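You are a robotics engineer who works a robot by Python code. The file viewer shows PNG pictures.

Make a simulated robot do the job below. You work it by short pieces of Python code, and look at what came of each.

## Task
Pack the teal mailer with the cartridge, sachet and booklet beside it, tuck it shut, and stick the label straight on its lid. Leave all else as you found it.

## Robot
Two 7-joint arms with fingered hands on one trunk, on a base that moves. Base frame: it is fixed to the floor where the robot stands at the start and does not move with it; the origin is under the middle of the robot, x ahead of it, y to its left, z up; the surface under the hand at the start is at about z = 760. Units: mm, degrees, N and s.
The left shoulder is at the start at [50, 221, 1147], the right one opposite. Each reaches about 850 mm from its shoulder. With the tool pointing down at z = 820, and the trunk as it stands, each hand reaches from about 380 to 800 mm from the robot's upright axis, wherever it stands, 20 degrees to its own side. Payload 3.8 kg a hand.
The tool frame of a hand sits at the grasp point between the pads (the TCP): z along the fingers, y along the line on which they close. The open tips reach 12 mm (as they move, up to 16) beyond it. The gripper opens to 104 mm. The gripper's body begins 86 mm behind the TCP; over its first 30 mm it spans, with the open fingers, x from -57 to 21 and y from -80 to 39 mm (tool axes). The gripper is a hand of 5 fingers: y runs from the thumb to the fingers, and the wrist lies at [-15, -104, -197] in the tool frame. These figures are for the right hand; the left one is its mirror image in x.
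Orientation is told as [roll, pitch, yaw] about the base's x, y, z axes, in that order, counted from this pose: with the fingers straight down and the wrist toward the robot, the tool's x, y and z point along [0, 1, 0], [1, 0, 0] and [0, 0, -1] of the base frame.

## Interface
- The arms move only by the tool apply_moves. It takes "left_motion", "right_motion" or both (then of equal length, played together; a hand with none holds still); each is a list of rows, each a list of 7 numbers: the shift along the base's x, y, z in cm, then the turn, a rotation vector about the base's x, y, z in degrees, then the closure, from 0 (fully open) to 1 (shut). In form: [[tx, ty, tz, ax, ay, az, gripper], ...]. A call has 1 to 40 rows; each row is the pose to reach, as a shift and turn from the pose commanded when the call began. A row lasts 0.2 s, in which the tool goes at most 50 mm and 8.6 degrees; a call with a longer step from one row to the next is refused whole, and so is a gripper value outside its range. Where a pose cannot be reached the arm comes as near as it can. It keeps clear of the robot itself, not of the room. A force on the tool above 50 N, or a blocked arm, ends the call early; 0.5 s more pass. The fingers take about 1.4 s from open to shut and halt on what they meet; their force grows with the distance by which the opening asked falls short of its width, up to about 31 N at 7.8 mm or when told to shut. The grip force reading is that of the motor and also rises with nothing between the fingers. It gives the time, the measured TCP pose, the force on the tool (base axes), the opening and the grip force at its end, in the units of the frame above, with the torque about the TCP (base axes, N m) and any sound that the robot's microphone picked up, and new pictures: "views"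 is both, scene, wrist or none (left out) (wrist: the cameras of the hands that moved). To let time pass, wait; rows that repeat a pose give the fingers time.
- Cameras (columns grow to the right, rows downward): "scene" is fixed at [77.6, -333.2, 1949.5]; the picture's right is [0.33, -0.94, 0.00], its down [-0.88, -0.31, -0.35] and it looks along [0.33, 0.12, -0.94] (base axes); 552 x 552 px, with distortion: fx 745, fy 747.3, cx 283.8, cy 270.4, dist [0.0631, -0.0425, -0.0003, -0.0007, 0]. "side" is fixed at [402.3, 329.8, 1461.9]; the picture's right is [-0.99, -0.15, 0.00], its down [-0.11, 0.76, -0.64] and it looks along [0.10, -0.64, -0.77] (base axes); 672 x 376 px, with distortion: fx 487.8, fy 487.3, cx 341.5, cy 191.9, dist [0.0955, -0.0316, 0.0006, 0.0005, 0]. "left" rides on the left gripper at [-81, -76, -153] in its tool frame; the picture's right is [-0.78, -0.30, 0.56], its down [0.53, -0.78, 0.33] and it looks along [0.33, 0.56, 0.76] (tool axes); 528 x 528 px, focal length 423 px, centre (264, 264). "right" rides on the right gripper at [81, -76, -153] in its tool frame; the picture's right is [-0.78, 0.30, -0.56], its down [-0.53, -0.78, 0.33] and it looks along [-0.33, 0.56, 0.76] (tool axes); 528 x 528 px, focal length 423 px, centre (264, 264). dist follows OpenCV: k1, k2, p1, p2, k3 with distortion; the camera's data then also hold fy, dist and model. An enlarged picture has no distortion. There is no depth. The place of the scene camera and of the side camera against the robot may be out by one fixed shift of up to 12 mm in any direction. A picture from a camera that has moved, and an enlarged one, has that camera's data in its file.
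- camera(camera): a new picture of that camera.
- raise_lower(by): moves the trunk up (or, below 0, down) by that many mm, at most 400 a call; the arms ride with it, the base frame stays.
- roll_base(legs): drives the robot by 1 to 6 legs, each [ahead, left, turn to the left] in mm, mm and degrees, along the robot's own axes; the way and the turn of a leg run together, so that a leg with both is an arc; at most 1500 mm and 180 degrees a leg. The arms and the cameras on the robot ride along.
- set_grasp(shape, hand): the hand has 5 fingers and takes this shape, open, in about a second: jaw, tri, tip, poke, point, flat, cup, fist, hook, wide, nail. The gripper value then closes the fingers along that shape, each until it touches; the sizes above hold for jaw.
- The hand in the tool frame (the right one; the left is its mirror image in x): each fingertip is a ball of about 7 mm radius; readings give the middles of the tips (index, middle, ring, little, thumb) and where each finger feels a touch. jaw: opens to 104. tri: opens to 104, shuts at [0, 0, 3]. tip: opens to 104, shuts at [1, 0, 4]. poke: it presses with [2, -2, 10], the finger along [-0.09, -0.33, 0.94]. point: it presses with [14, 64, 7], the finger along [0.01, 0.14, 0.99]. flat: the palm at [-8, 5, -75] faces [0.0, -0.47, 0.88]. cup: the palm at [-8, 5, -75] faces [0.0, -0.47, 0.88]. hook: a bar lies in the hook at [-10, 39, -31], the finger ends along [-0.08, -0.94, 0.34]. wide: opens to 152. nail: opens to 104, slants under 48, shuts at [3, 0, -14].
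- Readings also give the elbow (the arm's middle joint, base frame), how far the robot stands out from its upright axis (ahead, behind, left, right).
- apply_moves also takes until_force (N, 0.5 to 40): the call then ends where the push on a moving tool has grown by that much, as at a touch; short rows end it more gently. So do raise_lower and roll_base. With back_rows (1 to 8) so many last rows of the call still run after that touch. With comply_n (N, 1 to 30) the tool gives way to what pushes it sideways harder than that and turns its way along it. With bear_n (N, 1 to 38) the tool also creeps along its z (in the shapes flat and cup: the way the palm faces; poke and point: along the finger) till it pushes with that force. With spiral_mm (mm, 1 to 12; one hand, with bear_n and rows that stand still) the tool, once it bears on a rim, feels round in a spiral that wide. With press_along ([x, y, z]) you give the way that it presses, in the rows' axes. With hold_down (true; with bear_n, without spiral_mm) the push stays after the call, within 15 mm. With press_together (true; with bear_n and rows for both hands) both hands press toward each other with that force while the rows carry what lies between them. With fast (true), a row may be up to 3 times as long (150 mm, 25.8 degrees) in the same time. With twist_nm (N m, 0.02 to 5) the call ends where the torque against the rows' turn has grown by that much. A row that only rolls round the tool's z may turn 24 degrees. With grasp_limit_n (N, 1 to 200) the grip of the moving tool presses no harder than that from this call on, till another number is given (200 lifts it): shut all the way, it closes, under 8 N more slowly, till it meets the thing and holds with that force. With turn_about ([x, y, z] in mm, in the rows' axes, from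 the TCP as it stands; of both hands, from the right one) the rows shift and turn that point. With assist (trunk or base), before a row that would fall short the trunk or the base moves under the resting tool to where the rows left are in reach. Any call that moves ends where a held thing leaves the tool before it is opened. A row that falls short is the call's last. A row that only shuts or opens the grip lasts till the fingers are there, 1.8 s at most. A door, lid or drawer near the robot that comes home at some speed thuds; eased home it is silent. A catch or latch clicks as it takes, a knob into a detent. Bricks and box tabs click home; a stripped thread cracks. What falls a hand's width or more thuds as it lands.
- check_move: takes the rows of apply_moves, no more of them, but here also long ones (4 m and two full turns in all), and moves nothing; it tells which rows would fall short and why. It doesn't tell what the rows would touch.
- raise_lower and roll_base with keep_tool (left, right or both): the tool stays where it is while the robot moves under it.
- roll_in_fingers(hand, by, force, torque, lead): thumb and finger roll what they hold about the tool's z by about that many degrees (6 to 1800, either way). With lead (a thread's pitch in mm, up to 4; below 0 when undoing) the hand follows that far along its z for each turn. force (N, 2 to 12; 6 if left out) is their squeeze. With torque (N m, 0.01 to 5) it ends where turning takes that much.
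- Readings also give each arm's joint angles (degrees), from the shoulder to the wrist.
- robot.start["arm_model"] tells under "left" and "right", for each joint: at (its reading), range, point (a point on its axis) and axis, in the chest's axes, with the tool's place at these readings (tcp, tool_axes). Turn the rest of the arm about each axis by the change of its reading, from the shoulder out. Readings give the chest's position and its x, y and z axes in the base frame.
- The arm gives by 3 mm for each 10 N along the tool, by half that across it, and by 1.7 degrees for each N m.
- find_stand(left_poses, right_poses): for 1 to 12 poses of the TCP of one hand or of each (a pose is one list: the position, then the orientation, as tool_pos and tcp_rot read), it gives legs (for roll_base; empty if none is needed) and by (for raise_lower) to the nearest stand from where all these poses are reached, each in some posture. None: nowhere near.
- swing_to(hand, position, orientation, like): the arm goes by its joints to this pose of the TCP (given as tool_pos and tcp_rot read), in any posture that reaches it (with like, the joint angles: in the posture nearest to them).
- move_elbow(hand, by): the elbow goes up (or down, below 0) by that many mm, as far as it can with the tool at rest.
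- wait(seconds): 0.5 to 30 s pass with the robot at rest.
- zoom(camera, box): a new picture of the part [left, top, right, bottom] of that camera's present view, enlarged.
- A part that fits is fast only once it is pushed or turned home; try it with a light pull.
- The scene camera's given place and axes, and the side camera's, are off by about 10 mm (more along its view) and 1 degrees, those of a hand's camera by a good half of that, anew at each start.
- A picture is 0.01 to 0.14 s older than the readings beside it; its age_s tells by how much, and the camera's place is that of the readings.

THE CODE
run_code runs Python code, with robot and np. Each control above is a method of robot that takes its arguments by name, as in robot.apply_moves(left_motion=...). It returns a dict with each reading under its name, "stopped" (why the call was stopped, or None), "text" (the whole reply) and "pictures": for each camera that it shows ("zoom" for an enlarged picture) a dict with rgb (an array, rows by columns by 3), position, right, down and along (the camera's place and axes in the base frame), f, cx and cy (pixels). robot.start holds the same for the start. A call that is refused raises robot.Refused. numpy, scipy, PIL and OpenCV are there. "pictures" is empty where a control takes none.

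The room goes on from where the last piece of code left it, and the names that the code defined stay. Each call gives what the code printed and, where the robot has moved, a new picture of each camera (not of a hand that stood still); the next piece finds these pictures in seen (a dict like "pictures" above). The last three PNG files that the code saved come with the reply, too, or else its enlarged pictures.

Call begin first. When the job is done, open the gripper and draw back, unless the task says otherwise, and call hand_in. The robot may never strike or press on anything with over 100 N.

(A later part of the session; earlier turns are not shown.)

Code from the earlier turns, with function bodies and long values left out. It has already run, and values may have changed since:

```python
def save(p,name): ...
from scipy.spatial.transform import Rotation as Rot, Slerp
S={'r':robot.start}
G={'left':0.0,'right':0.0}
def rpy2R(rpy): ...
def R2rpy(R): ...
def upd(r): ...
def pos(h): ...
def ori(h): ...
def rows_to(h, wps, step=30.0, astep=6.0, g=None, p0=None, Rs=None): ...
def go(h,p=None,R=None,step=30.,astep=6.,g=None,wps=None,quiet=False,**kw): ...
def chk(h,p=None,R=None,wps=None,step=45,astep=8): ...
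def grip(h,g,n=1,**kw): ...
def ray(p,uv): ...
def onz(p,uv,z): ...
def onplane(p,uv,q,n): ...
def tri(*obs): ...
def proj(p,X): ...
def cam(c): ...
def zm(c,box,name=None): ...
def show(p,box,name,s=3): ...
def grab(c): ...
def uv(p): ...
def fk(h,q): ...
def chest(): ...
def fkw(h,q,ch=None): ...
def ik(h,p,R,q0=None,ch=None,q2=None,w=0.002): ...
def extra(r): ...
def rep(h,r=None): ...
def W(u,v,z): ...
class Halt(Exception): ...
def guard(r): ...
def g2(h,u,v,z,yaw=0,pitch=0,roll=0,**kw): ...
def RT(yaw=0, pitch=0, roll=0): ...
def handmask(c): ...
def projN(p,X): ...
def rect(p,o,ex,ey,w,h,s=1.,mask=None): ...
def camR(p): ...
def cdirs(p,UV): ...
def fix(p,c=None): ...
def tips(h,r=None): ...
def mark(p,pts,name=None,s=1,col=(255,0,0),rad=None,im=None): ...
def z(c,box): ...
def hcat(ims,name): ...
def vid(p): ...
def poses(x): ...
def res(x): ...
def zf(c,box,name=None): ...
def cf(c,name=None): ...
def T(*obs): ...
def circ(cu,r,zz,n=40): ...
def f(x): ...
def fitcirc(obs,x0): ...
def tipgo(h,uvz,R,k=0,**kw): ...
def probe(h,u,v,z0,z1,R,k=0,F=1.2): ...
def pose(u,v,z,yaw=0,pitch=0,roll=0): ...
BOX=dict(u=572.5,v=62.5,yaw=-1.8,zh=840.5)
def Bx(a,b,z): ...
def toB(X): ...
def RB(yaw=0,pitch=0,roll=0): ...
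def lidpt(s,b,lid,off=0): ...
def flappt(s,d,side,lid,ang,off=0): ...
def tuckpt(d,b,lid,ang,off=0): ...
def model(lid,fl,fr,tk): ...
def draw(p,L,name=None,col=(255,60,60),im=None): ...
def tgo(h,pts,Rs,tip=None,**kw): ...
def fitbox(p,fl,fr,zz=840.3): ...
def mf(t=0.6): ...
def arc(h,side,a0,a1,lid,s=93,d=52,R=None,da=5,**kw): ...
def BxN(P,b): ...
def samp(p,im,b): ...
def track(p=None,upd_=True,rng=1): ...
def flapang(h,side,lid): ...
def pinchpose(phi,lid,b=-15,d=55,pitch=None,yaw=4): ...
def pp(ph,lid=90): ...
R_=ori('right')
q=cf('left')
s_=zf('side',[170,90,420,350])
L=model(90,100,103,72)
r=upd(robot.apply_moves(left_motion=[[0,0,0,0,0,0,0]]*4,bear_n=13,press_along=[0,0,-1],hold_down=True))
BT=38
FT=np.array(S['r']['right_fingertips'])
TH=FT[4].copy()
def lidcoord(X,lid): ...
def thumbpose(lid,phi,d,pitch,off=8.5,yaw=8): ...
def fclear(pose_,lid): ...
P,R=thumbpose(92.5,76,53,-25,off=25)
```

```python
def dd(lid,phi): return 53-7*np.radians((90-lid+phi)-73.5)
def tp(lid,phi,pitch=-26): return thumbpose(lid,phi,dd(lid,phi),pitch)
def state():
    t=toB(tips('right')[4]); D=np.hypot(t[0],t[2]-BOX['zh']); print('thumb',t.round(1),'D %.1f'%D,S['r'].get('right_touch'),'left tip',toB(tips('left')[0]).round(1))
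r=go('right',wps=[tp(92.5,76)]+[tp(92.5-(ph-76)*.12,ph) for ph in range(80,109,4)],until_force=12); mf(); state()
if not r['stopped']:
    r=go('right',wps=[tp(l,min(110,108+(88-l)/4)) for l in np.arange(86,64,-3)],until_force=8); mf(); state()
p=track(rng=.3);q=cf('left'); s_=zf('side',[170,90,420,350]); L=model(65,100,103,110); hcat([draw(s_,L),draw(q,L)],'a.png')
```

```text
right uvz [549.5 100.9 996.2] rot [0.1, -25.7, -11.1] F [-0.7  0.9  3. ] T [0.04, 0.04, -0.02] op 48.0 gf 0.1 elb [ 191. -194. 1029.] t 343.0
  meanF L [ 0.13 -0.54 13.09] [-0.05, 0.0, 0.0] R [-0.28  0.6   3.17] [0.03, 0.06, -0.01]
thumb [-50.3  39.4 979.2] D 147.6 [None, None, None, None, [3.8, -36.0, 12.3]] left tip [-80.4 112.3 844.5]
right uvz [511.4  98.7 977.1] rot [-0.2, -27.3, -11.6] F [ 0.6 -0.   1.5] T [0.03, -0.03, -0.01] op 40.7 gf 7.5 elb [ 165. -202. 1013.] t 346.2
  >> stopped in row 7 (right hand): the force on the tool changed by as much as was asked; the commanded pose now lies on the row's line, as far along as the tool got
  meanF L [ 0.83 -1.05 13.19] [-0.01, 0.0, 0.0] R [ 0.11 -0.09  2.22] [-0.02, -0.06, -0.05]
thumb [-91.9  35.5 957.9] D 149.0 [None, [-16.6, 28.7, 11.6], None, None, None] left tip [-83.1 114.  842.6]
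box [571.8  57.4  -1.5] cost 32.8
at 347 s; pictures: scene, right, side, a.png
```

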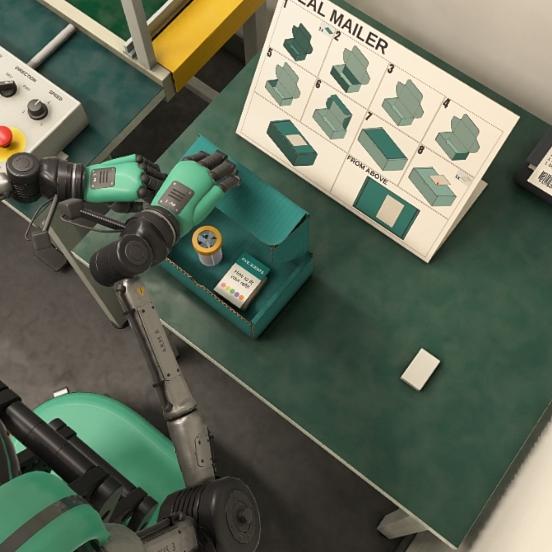

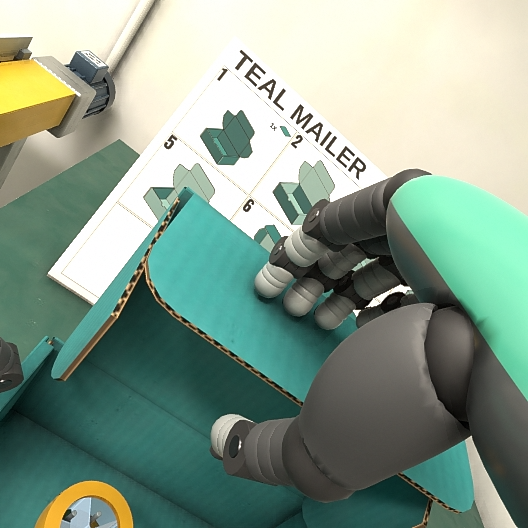

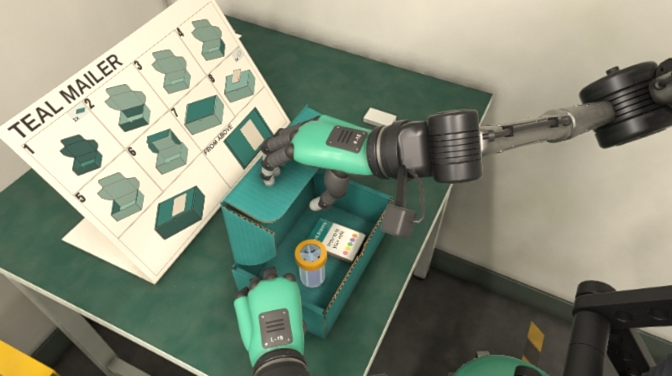

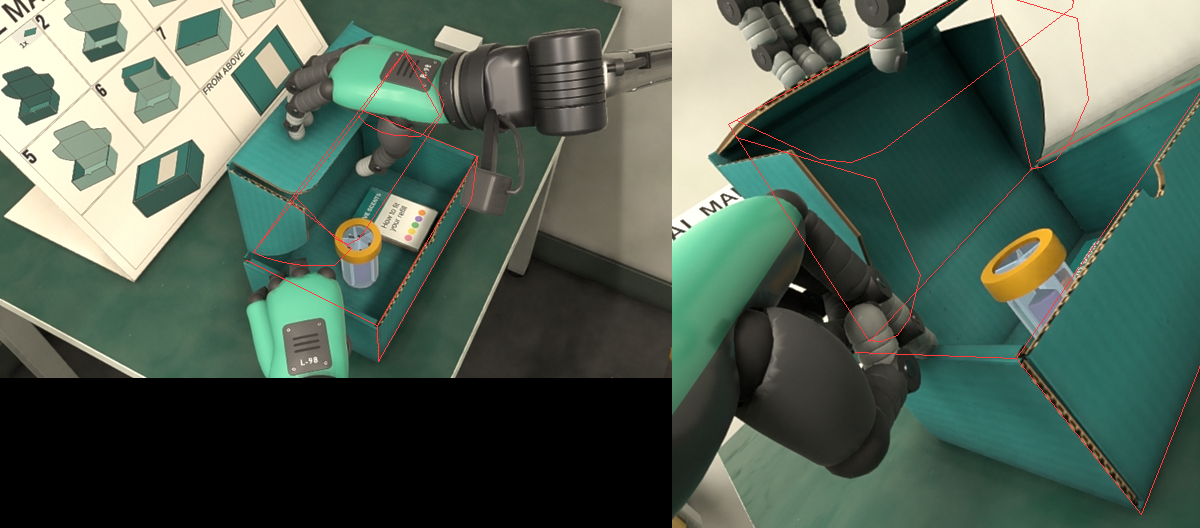

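```python
guard(go('right',pos('right')+W(-8,0,75),step=10))
BT=20
def span(lid,phi,d=50,sf=113,ot=8.5,of=8.5):
    t=tuckpt(d,BT,lid,phi,ot); f=lidpt(sf,BT,lid,of); v_=f-t; sep=np.linalg.norm(v_)
    pitch=np.degrees(np.arctan2(-v_[2],v_[0]))-np.degrees(np.arctan2(0.8,sep)); R=RB(0,pitch)
    return Bx(*(t+f)/2)-R@np.array([0,0,3.2]),R,float(np.clip((118-sep)/100,0,1)),pitch
def gorows(h,items,**kw):
    p0=pos(h); R0_=ori(h); rows=[]
    for P,R,g,*_ in items:
        rows.append([float(x) for x in list((P-p0)/10)+list(Rot.from_matrix(R@R0_.T).as_rotvec(degrees=True))+[g]])
    G[h]=rows[-1][6]
    r=upd(robot.apply_moves(**{h+'_motion':rows},**kw)); rep(h,r); return r
for a_ in [(92,76,50,118,20,16),(92,76),(90,110),(60,110),(27,110)]:
    it=span(*a_); print(a_,toB(it[0]).round(1),round(it[2],2),round(it[3]))
it=span(92,76,50,118,20,16)
chk('right',wps=[(it[0]+[0,0,45],it[1]),(it[0],it[1])]+[span(l,110)[:2] for l in (90,70,50,27)])
p=track(rng=.3);q=cf('left'); s_=zf('side',[170,90,420,350]); L=model(91,100,103,80); hcat([draw(s_,L),draw(q,L)],'a.png')
```

```text
right uvz [ 504.6   99.  1052.9] rot [-0.2, -27.3, -11.6] F [-0.8 -0.1  0.5] T [-0.01, -0.01, -0.01] op 47.4 gf 0.1 elb [ 190. -193. 1028.] t 349.1
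(92, 76, 50, 118, 20, 16) [ -6.4  20.  990.4] 0.34 46
(92, 76) [-11.8  20.  982.5] 0.42 45
(90, 110) [-19.6  20.  967.9] 0.55 21
(60, 110) [-80.7  20.  941.1] 0.55 -9
(27, 110) [-122.4   20.   880.9] 0.55 -42
right hand would fall short: row 10, 11 (row 10: the arm is stretched; short by 5.0 mm and 6.0 degrees; another posture of the arm reaches the last pose; with assist the robot looks for a place from which the rows are in reach)
right fingertips at the last pose, as now bent (base frame): [[478.0, -62.0, 896.0], [474.0, -77.0, 897.0], [466.0, -93.0, 900.0], [455.0, -104.0, 910.0], [432.0, -52.0, 855.0]]
box [571.8  57.2  -1.5] cost 23.7
at 349 s; pictures: scene, right, side, a.png
```

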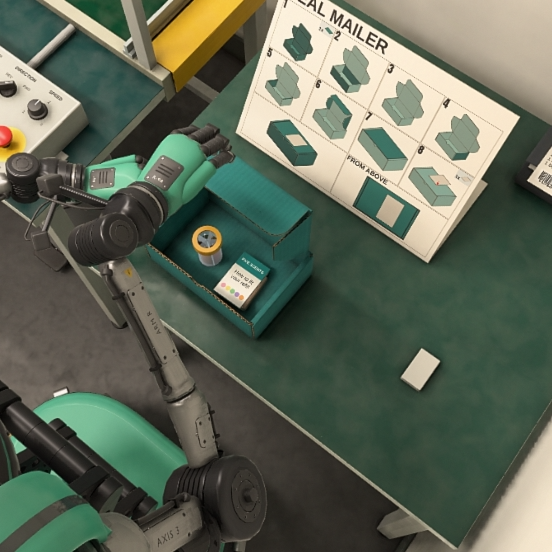

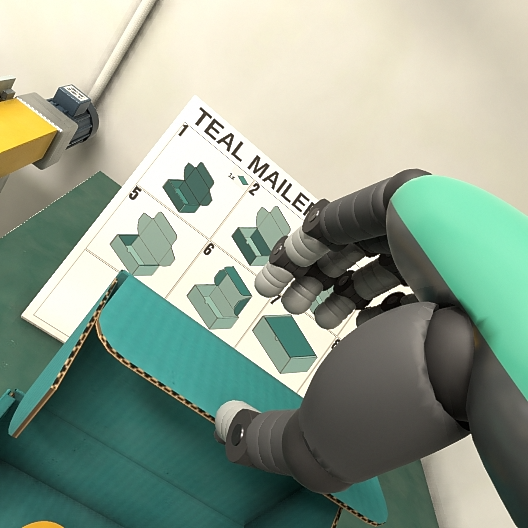

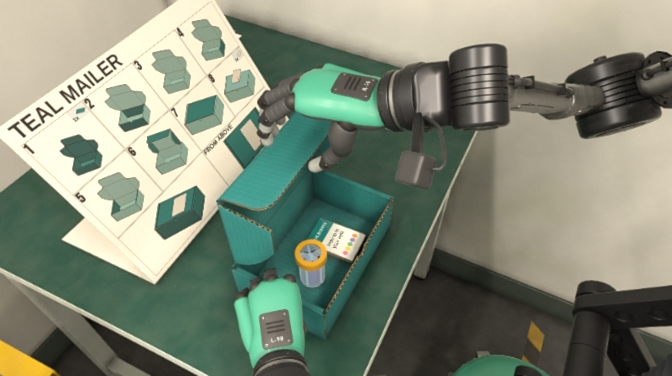

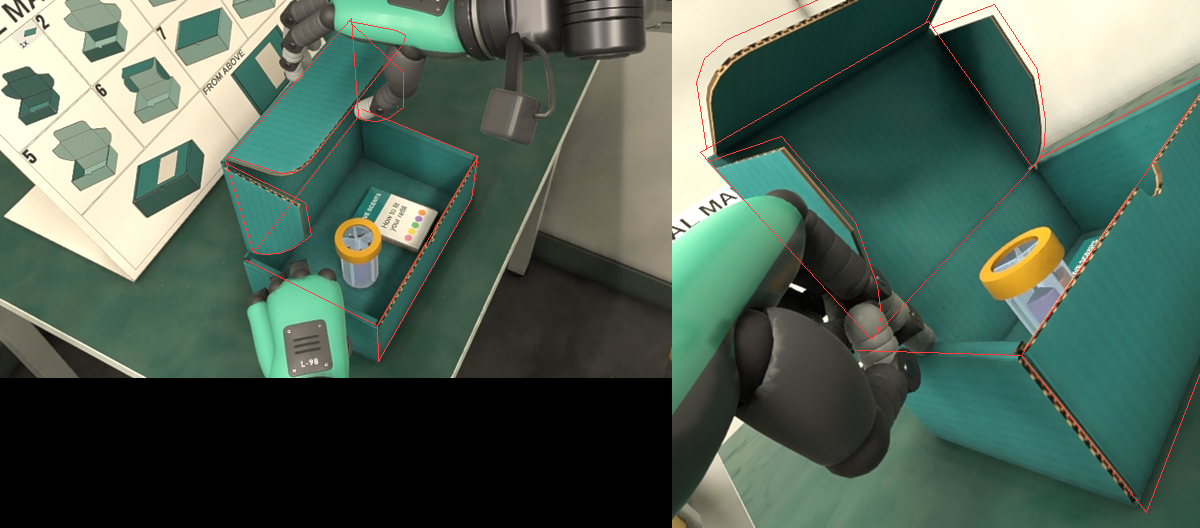

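```python
def hang(th,pitch,sep):
    R=RB(0,pitch); return Bx(th[0],BT,th[1])-R@np.array([0,-sep/2,2.8]),R,(118-sep)/100
it=hang((-47,1045),18,72)
guard(go('right',it[0],it[1],g=it[2]))
it=hang((-47,1010),18,72); guard(go('right',it[0],it[1],step=10))
r=gorows('right',[hang((-47,zz),18,72) for zz in np.linspace(1008,979,8)],until_force=9); mf(); state()
if not r['stopped']:
    r=gorows('right',[span(l,109,of=o_) for l,o_ in [(91,12),(90,10),(88,8.5),(85,8.5),(82,8.5),(79,8.5),(76,8.5),(73,8.5),(70,8.5)]],until_force=10); mf(); state()
p=track(rng=.3);q=cf('left'); s_=zf('side',[170,90,420,350]); L=model(70,100,103,109); hcat([draw(s_,L),draw(q,L)],'a.png')
```

```text
right uvz [ 559.6   77.2 1034.7] rot [0.3, 18.1, -19.1] F [ 0.1  0.8 -0.3] T [-0.01, -0.03, -0.02] op 55.0 gf 0.1 elb [ 295. -154. 1156.] t 351.3
right uvz [ 560.6   76.9 1001. ] rot [-0.1, 17.8, -19.2] F [1.1 0.  0.2] T [-0.01, 0.03, -0.01] op 55.0 gf 0.1 elb [ 287. -153. 1141.] t 352.5
right uvz [560.4  78.2 971.3] rot [0.0, 18.4, -18.7] F [-0.2 -0.6  1.7] T [0.07, 0.05, 0.02] op 55.9 gf 0.0 elb [ 281. -149. 1131.] t 354.6
  meanF L [-2.17  0.57 12.41] [-0.11, -0.01, 0.01] R [-0.62 -0.1   2.12] [0.01, 0.06, 0.0]
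thumb [-47.   20.5 980.6] D 147.8 [None, None, None, None, [-0.2, -33.0, 9.1]] left tip [-80.6 110.9 844.6]
right uvz [510.4  78.  955.6] rot [0.1, 1.3, -19.5] F [ 0.7 -0.7  2.8] T [0.03, 0.08, 0.0] op 43.5 gf 0.1 elb [ 243. -205. 1084.] t 358.0
  meanF L [-1.95  0.85 11.95] [-0.06, -0.04, -0.01] R [ 0.37 -0.63  2.85] [-0.01, 0.05, 0.02]
thumb [-92.4  19.8 952.8] D 145.4 [[5.7, 23.1, 6.9], [-12.4, 24.0, 5.6], None, None, [-0.2, -25.9, 7.5]] left tip [-80.5 110.8 844.6]
box [572.1  56.8  -1.6] cost 37.2
at 359 s; pictures: scene, right, side, a.png
```

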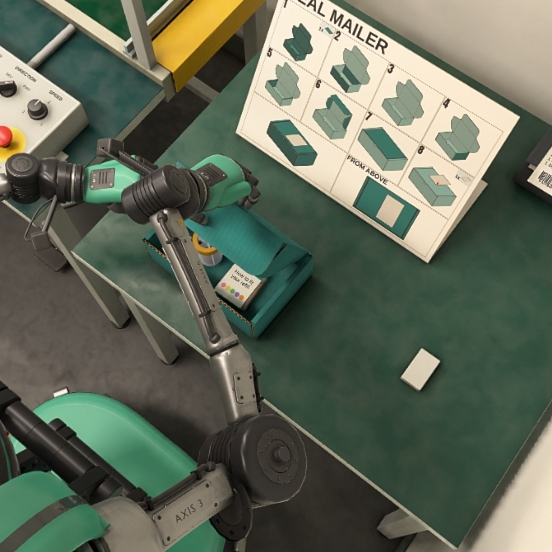

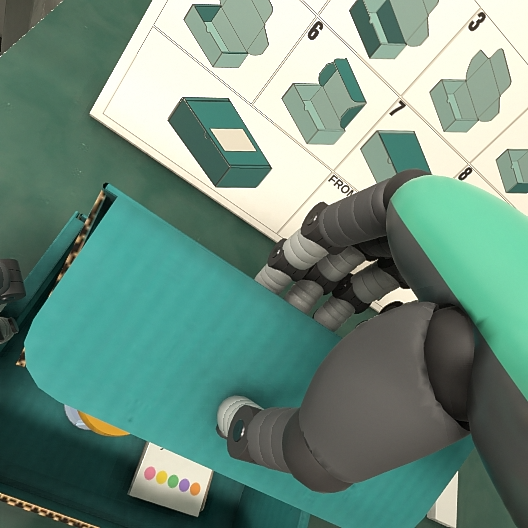

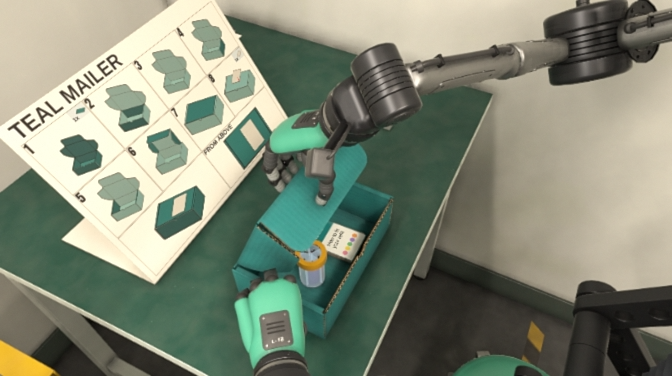

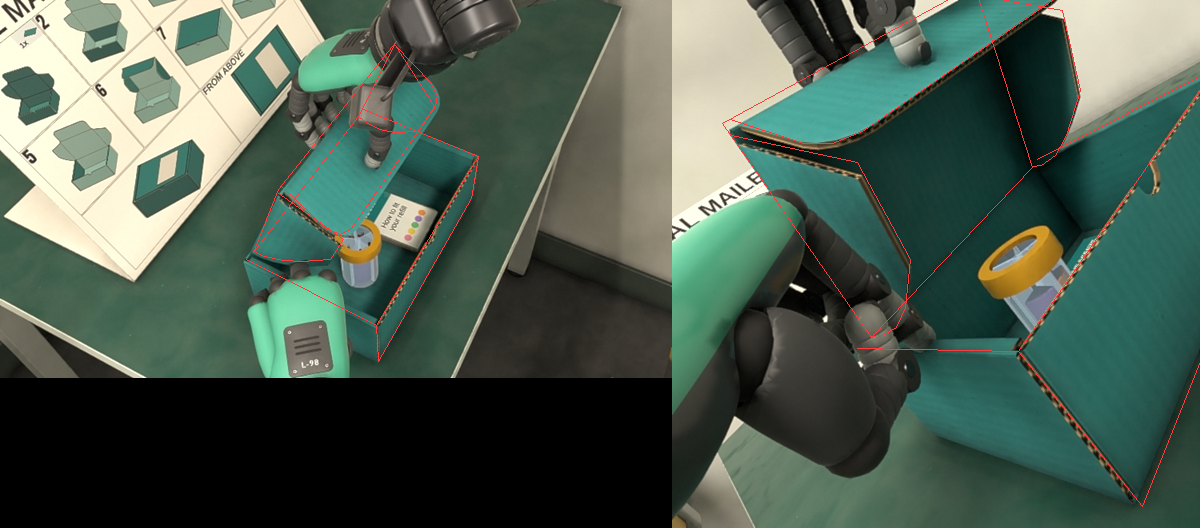

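```python
r=gorows('right',[span(l,110) for l in np.arange(67,35,-2.8)],until_force=7); mf(); state()
p=track(rng=.3);q=cf('left'); s_=zf('side',[190,140,420,350]); L=model(36.5,100,103,109.5); hcat([draw(s_,L),draw(q,L)],'a.png'); save(p,'b.png')
```

```text
right uvz [458.   81.3 899.4] rot [0.2, -33.0, -19.0] F [-0.5  0.4  2.7] T [-0.01, 0.05, -0.02] op 45.5 gf 0.0 elb [ 181. -244. 1042.] t 362.0
  meanF L [-1.49  0.66 12.64] [-0.05, 0.0, 0.01] R [-1.3   0.98  2.69] [0.01, 0.06, -0.01]
thumb [-139.2   20.8  878.9] D 144.4 [[7.1, 25.3, 6.4], [-10.3, 24.0, 6.1], None, None, [-0.5, -28.0, 7.8]] left tip [-80.2 109.9 844.6]
box [563.3  68.9   3.2] cost 51.1
at 363 s; pictures: scene, right, side, a.png, b.png
```

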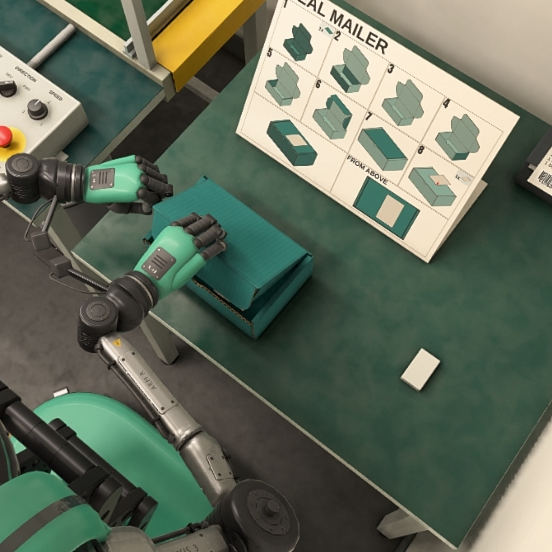

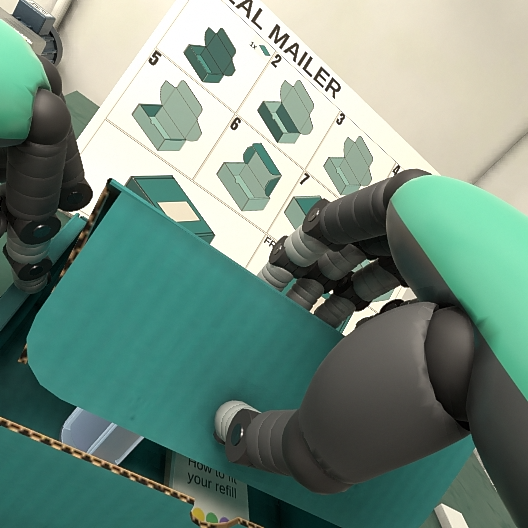

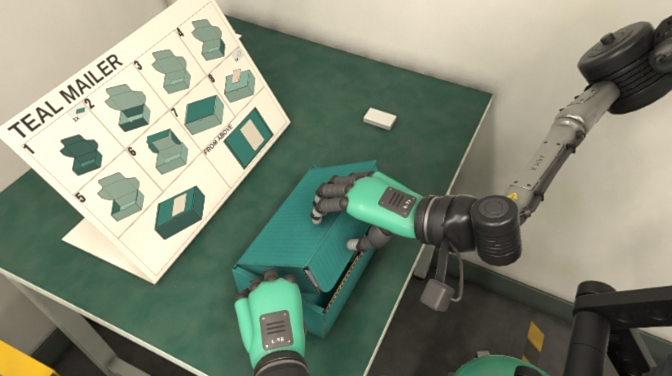

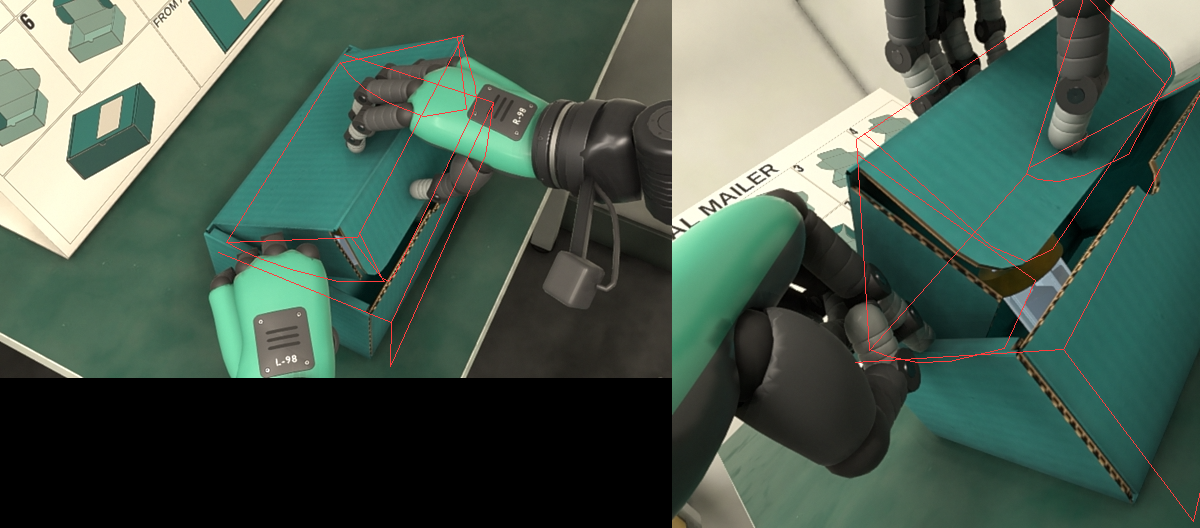

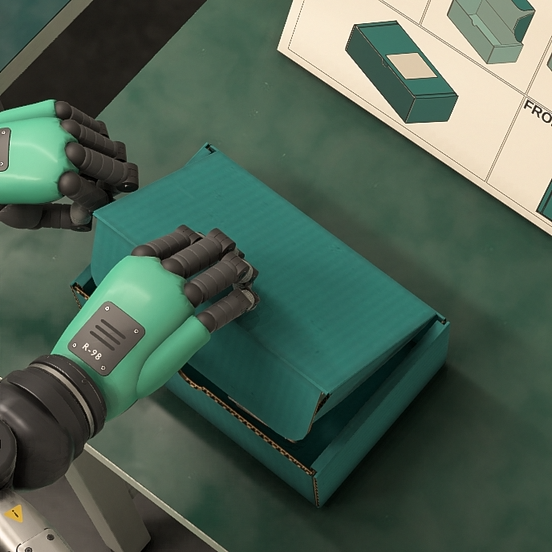

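```python
BOX.update(u=572.3,v=57.0,yaw=-1.5)
qr=cf('right')
L=model(36.5,100,103,109.5); hcat([draw(s_,L),draw(q,L)],'a.png'); hcat([draw(p,L),draw(qr,L)],'b.png')
```

```text
at 363 s; pictures: a.png, b.png
```

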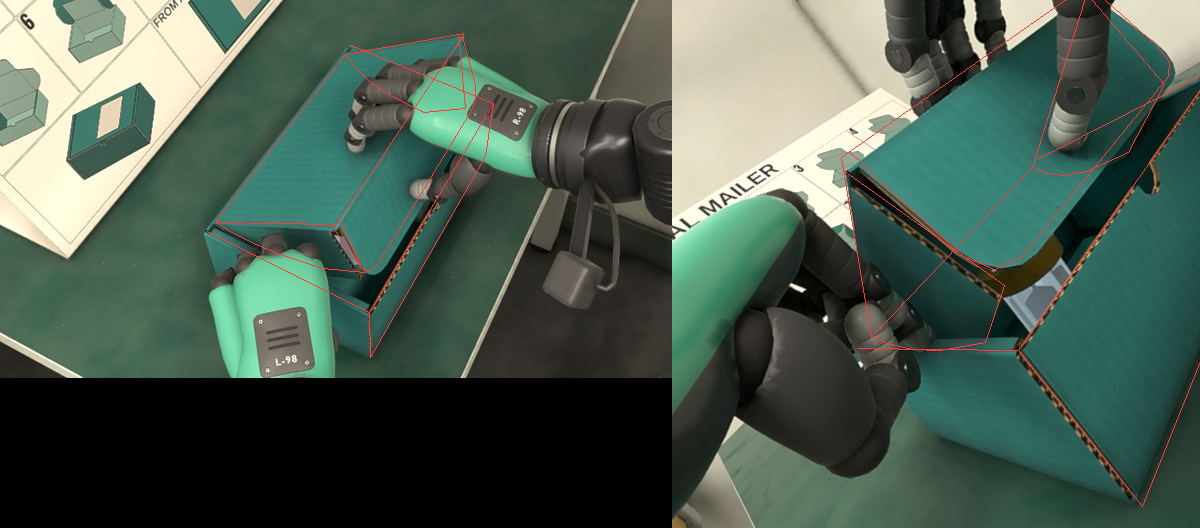

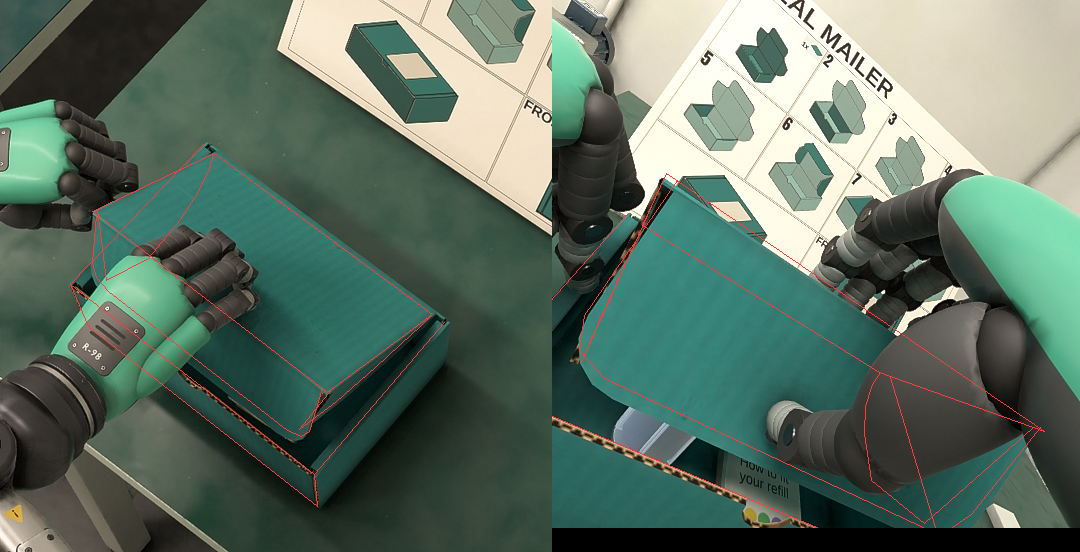

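```python
def edge_az(*obs):
    A=[];b=[]
    for p_,px in obs:
        o,d=ray(p_,px); o_=toB(o); d_=toB(o+d*100)-o_; n=np.array([-d_[2],d_[0]]); n/=np.linalg.norm(n); A.append(n); b.append(n@o_[[0,2]])
    x=np.linalg.lstsq(np.array(A),np.array(b),rcond=None)[0]; print('a,z',x.round(1),'res',(np.array(A)@x-b).round(1),'radius %.1f'%np.hypot(x[0],x[1]-839)); return x
ZL=zf('left',[290,130,528,368],'a.png'); ZR=zf('right',[0,330,198,528],'b.png'); ZS=zf('scene',[180,260,280,345],'c.png')
```

```text
at 363 s; pictures: a.png, b.png, c.png
```

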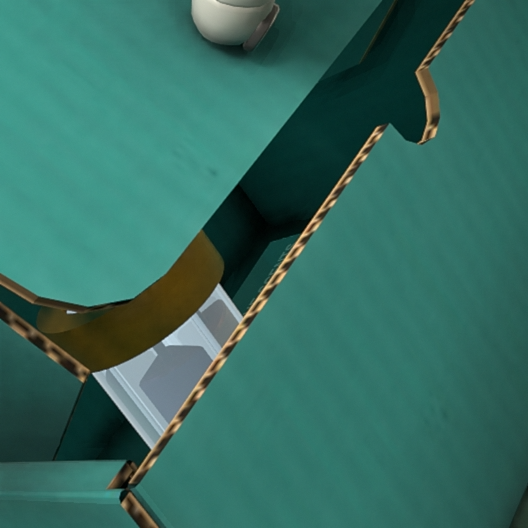

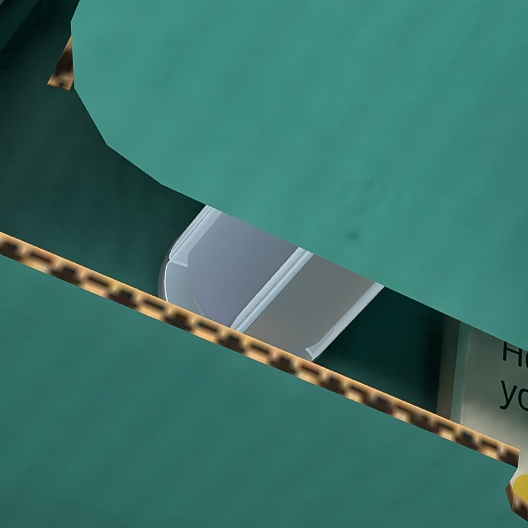

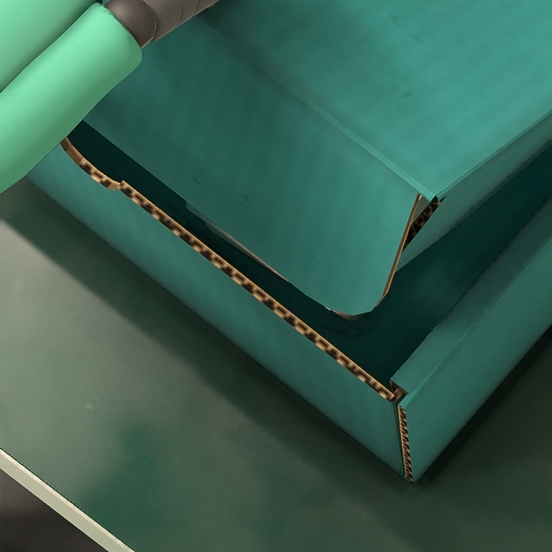

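```python
print('tuck outer tip edge'); edge_az((ZL,(203,229)),(ZL,(322,81)),(ZR,(207,204)),(ZR,(384,286)),(ZS,(187,200)),(ZS,(100,135)))
print('front wall inner top edge'); edge_az((ZL,(243,318)),(ZL,(378,128)),(ZR,(160,297)),(ZR,(438,415)),(ZS,(125,181)),(ZS,(300,318)))
```

```text
tuck outer tip edge
a,z [-143.   856.3] res [-0.1  0.3 -0.2 -0.1 -0.2  0.4] radius 144.0
front wall inner top edge
a,z [-146.3  841.6] res [-0.3  0.1  0.1  0.3 -0.2 -0.1] radius 146.4
at 363 s; pictures: none, as the robot has not moved
```

```python
r=gorows('right',[span(36.2,112),span(36,114),span(35,114)],until_force=6); mf(); state()
r=gorows('right',[span(l,114) for l in np.linspace(34,26.5,8)],until_force=4); mf(); state()
ZL=zf('left',[270,130,528,388],'a.png'); ZS=zf('scene',[135,230,285,350],'b.png')
```

```text
right uvz [459.8  80.6 897. ] rot [-0.5, -37.4, -19.0] F [-1.4  0.9  2.7] T [0.03, 0.01, 0.02] op 41.4 gf 2.4 elb [ 177. -241. 1037.] t 363.7
  meanF L [-1.25  0.47 12.97] [-0.04, 0.02, -0.01] R [-1.23  1.51  1.92] [0.02, -0.02, -0.01]
thumb [-135.2   20.6  876.7] D 140.0 [[5.9, 22.3, 5.5], [-10.4, 22.9, 6.4], [-28.0, 20.7, 2.0], None, [-0.2, -25.9, 7.8]] left tip [-81.2 111.7 844.6]
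right uvz [450.3  80.9 878.2] rot [0.2, -45.6, -19.0] F [-1.5  0.1  1.1] T [0.0, 0.05, 0.04] op 40.8 gf 0.6 elb [ 163. -238. 1025.] t 366.4
  meanF L [-0.87  0.5  12.76] [-0.05, 0.02, 0.01] R [-1.45  0.11  1.33] [0.0, 0.01, 0.02]
thumb [-140.7   21.   854.4] D 141.4 [[5.7, 21.9, 6.3], None, [-27.1, 20.5, 2.1], None, [-0.2, -27.2, 9.0]] left tip [-81.1 111.6 844.7]
at 367 s; pictures: scene, right, side, a.png, b.png
```

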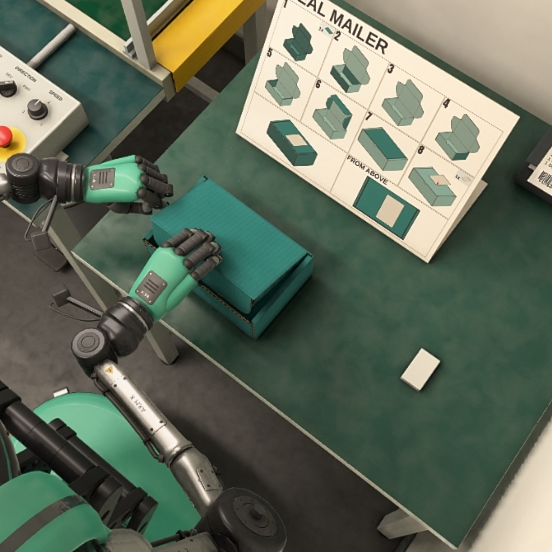

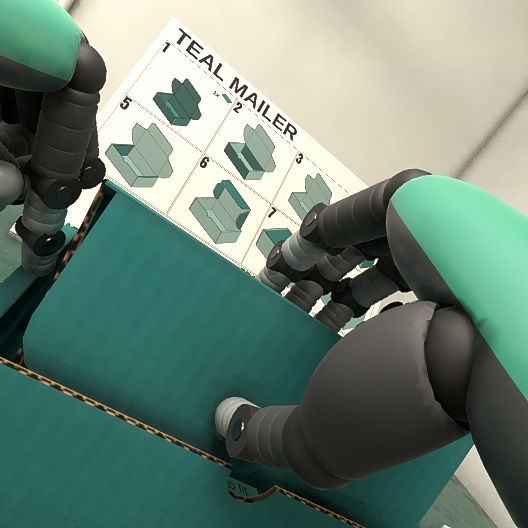

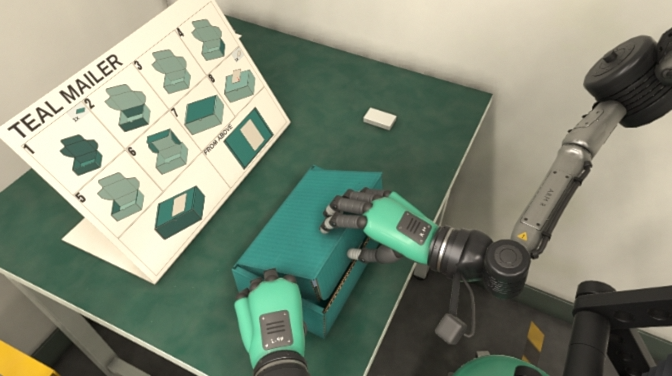

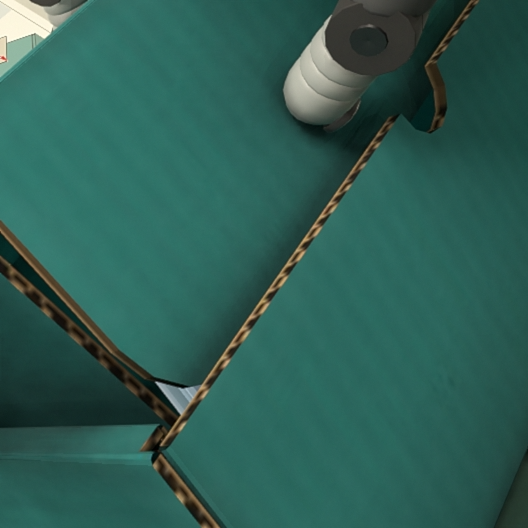

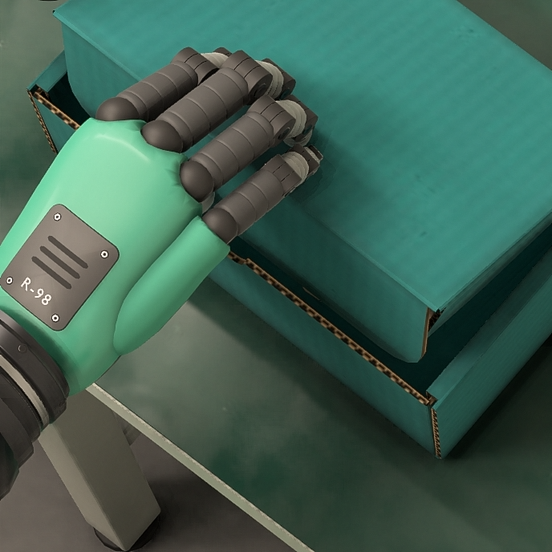

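```python
it=span(26.5,114); sep0=118-100*it[2]; pt0=it[3]; print(sep0,pt0)
def fing(lid,pitch,sep,sf=113,of=8.5):
    R=RB(0,pitch); return Bx(*lidpt(sf,BT,lid,of))-R@np.array([0,sep/2,3.6]),R,(118-sep)/100
seq=[fing(25.5,pt0-.5,sep0),fing(24.5,pt0+3,sep0),fing(23.5,pt0+8,sep0+1),fing(22.5,pt0+14,sep0+3),fing(21.5,pt0+20,sep0+6),fing(20.5,pt0+26,sep0+9),fing(19.5,pt0+31,sep0+12)]
for P,R,g in seq: print(toB(P+R@np.array([0,-(118-100*g)/2,2.8])).round(1))
r=gorows('right',seq,until_force=7); mf(); state()
ZL=zf('left',[270,130,528,388],'a.png'); ZS=zf('scene',[135,160,325,350],'b.png')
```

```text
60.8210371091753 -45.624891467246904
[-141.1   20.   853.5]
[-144.6   20.   854.5]
[-149.7   20.   856.2]
[-155.9   20.   858.8]
[-162.6   20.   861.6]
[-168.9   20.   865.3]
[-174.3   20.   868.6]
right uvz [433.5  79.5 880.6] rot [-0.2, -14.8, -19.3] F [2.2 0.4 1.3] T [-0.04, -0.05, 0.01] op 59.7 gf 0.0 elb [ 185. -246. 1043.] t 368.9
  meanF L [-1.04  0.73 12.89] [-0.07, 0.02, -0.01] R [ 1.73 -0.42  1.54] [-0.03, -0.08, -0.02]
thumb [-172.9   19.2  868.9] D 175.2 [[5.5, 32.2, 9.1], [-10.8, 36.8, 12.5], None, None, None] left tip [-81.4 113.3 845.6]
at 370 s; pictures: scene, right, side, a.png, b.png
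```

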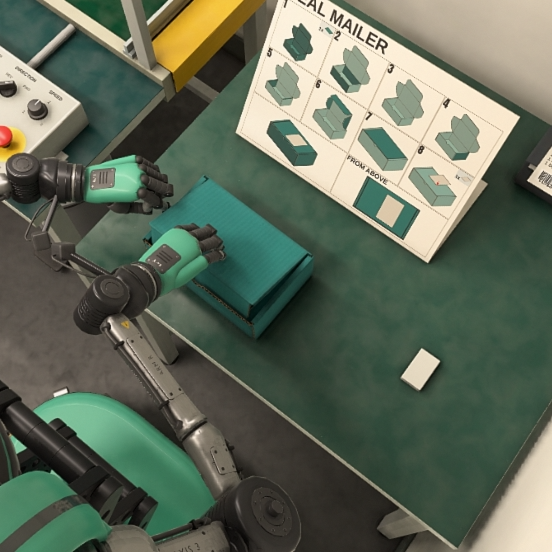

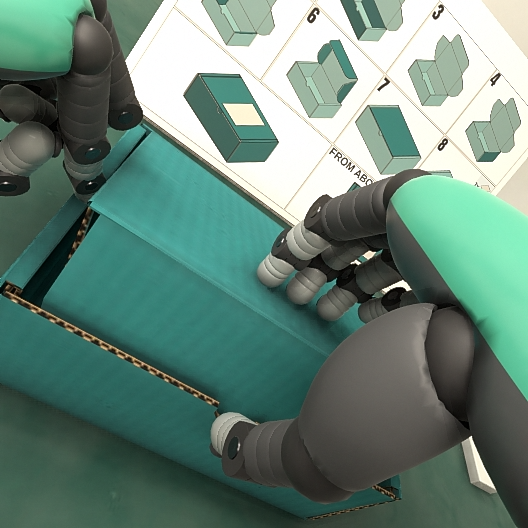

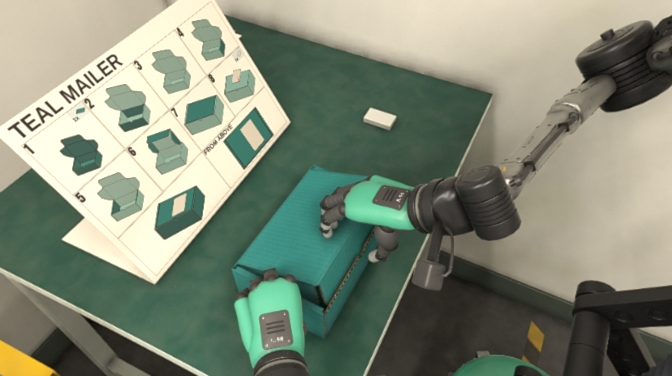

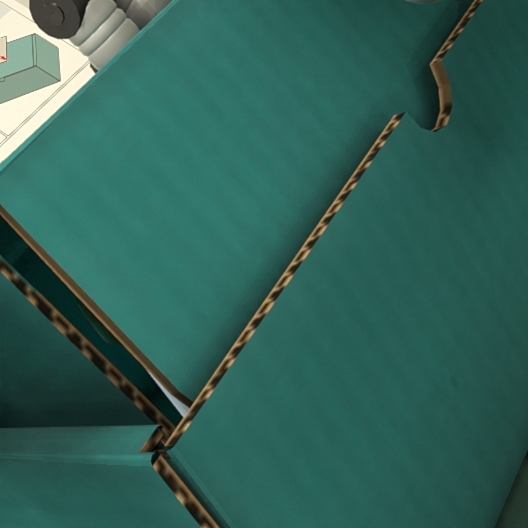

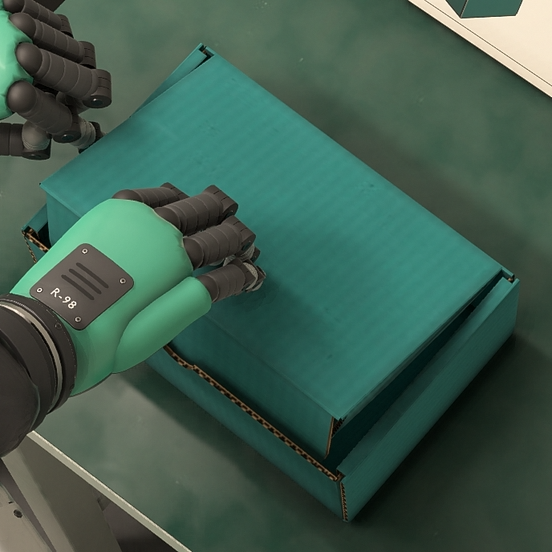

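```python
guard(go('left',wps=[(pos('left')+W(0,2,12),None),(pos('left')+W(-10,45,45),None)],step=8)); mf()
r=gorows('right',[fing(l,pt0+31,sep0+12,sf=115) for l in np.linspace(18,4,10)],until_force=6); mf(); state()
if not r['stopped']:
    r=gorows('right',[fing(l,pt0+31,sep0+12,sf=115) for l in np.linspace(3,-2.5,10)],until_force=7); mf(); state()
print([toB(t).round(1) for t in tips('right')]); print(r['text'])
ZL=cf('left'); ZS=zf('scene',[135,160,325,350],'b.png')
```

```text
left uvz [485.4 222.2 882.5] rot [0.1, -39.8, -68.6] F [-0.9  0.8 -0.6] T [0.02, 0.02, -0.02] op 0.0 gf 0.0 elb [  77.  516. 1070.] t 371.8
  meanF L [-0.02 -0.45 -0.03] [-0.01, -0.01, -0.01] R [ 0.28 -0.28  0.79] [-0.04, -0.01, -0.04]
right uvz [422.8  80.9 850.3] rot [-0.1, -14.7, -19.2] F [-0.1 -0.   1.9] T [-0.03, -0.07, 0.03] op 56.2 gf 0.0 elb [ 174. -241. 1036.] t 375.4
  meanF L [-0.06 -0.03  0.03] [0.0, -0.02, -0.02] R [-0.25  0.31  0.59] [-0.01, 0.01, 0.0]
thumb [-185.    20.5  837.6] D 185.0 None left tip [-93.4 161.4 879. ]
right uvz [422.   79.8 841.7] rot [-0.2, -14.9, -18.8] F [-0.4 -0.7  4.3] T [-0.1, -0.11, -0.01] op 56.8 gf 0.1 elb [ 173. -245. 1031.] t 378.2
  meanF L [0.04 0.37 0.24] [-0.04, -0.02, -0.04] R [ 0.56 -0.94  4.11] [-0.08, -0.13, -0.04]
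thumb [-185.6   19.4  829.3] D 186.0 [None, [-9.2, 34.9, 12.5], None, None, None] left tip [-93.7 161.3 879.1]
[array([-115. ,   24.6,  847.3]), array([-115.1,    8.4,  848. ]), array([-115.6,   -9. ,  850.9]), array([-117.2,  -22.3,  863. ]), array([-185.6,   19.4,  829.3])]
time: 378.2
left_tool_pos: [529.6, 64.8, 882.6]
left_tcp_rot: [0.2, -40.0, -68.8]
left_wrist_force: [0.7, -0.6, 0.0]
left_torque: [0.03, 0.01, -0.02]
left_opening: 0.0
left_grip_force: 0.0
left_shape: poke
left_fingertips: [[-2.6, -2.7, 2.2], [8.6, -4.6, -46.9], [24.8, -6.7, -55.4], [36.8, -8.5, -61.3], [-6.0, -4.4, -41.1]]
left_joint angles: [11.0, 50.7, -35.3, 95.7, -41.2, 22.9, 82.8]
left_elbow: [235.2, 469.8, 1072.4]
right_tool_pos: [426.4, -51.5, 841.7]
right_tcp_rot: [-0.2, -14.9, -18.8]
right_wrist_force: [-0.6, -0.5, 4.3]
right_torque: [-0.1, -0.11, -0.01]
right_opening: 56.8
right_grip_force: 0.1
right_shape: jaw
right_fingertips: [[5.4, 36.1, 3.9], [-10.8, 36.1, 3.2], [-28.2, 36.3, 0.3], [-41.5, 37.8, -11.8], [0.6, -36.8, 3.0]]
right_touch: [-, [-7.9, 35.1, 11.6], -, -, -]
right_joint angles: [33.9, 26.1, -77.6, 107.8, -14.9, -79.4, 81.9]
right_elbow: [90.4, -285.7, 1030.7]
right joints allow a turn about the tool's z of: [80.0, -90.0]
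trunk travel left (down, up): [-335.0, 121.0]
robot x, y, heading: [25.9, 75.9, -18.2]
stands out: [521.0, 351.0, 515.0, 385.0]
chest position: [8.0, 82.9, 1264.5]
chest axes: [[0.9503, -0.3087, -0.0401], [0.309, 0.9511, 0.0], [0.0381, -0.0124, 0.9992]]
stops so far: 2
at 379 s; pictures: scene, right, left, side, b.png
```

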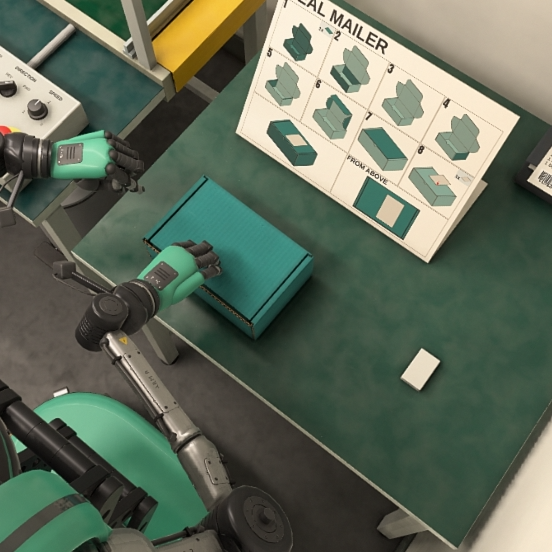

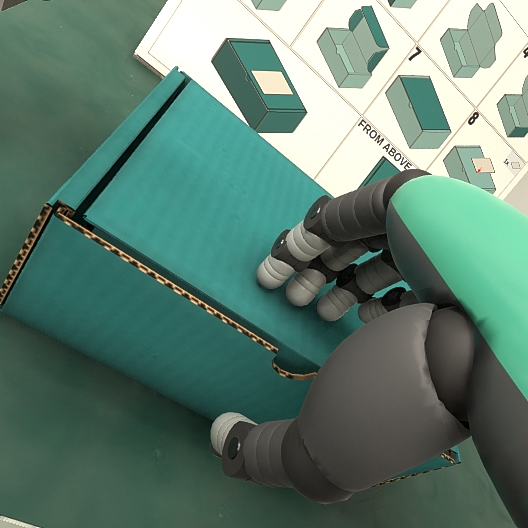

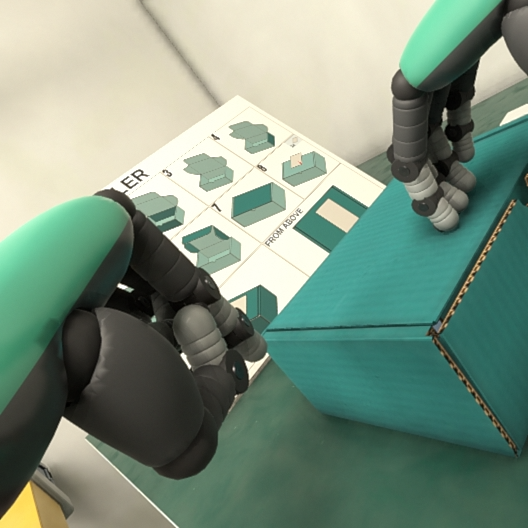

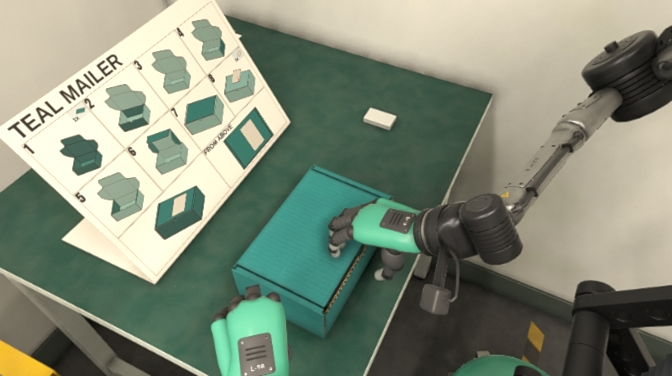

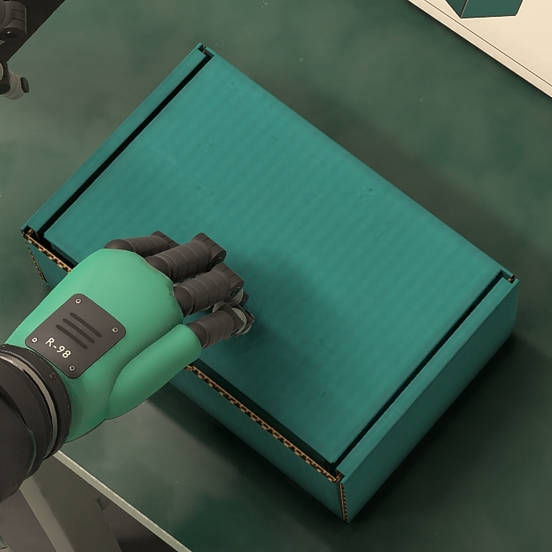

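```python
p0=pos('right')
r=go('right',p0+[0,0,-4],step=0.7,until_force=4); mf(1.0); print([toB(t).round(1) for t in tips('right')[:3]])
for dz in (3,4,6,25):
    r=go('right',pos('right')+[0,0,dz],step=3,quiet=True); extra(r); r=mf(); print(toB(tips('right')[1]).round(1),r.get('right_touch'))
ZL=zf('left',[250,170,528,448],'a.png'); ZS=zf('scene',[135,160,325,350],'b.png')
```

```text
right uvz [421.8  82.5 842.8] rot [-0.2, -14.9, -18.8] F [-1.   0.1  3. ] T [-0.09, -0.06, 0.03] op 55.8 gf 0.0 elb [ 172. -244. 1033.] t 380.1
  >> stopped in row 4 (right hand): the force on the tool changed by as much as was asked; the commanded pose now lies on the row's line, as far along as the tool got
  meanF L [-0.08 -0.01  0.06] [0.0, -0.01, 0.03] R [0.78 0.14 2.89] [-0.02, -0.08, 0.04]
[array([-115.9,   25.2,  847.2]), array([-115.8,    8.9,  846.4]), array([-116.4,   -8.4,  850.8])]
  meanF L [ 0.24  0.16 -0.06] [0.0, -0.02, 0.0] R [-0.29 -0.03  0.03] [-0.03, -0.02, 0.0]
[-117.2   10.1  851.6] None
  meanF L [ 0.13 -0.08  0.03] [0.02, 0.01, 0.01] R [0.42 0.08 0.27] [0.01, 0.02, -0.01]
[-116.1    9.3  854.9] None
  meanF L [-0.18 -0.06 -0.11] [0.0, 0.01, -0.03] R [-0.47 -0.01  0.04] [0.02, -0.01, -0.01]
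[-116.     8.3  860.1] None
  meanF L [ 0.05 -0.02 -0.21] [-0.01, 0.01, 0.01] R [ 0.13 -0.02 -0.5 ] [-0.01, 0.0, -0.03]
[-116.7   10.2  886.2] None
at 388 s; pictures: scene, right, side, a.png, b.png
```

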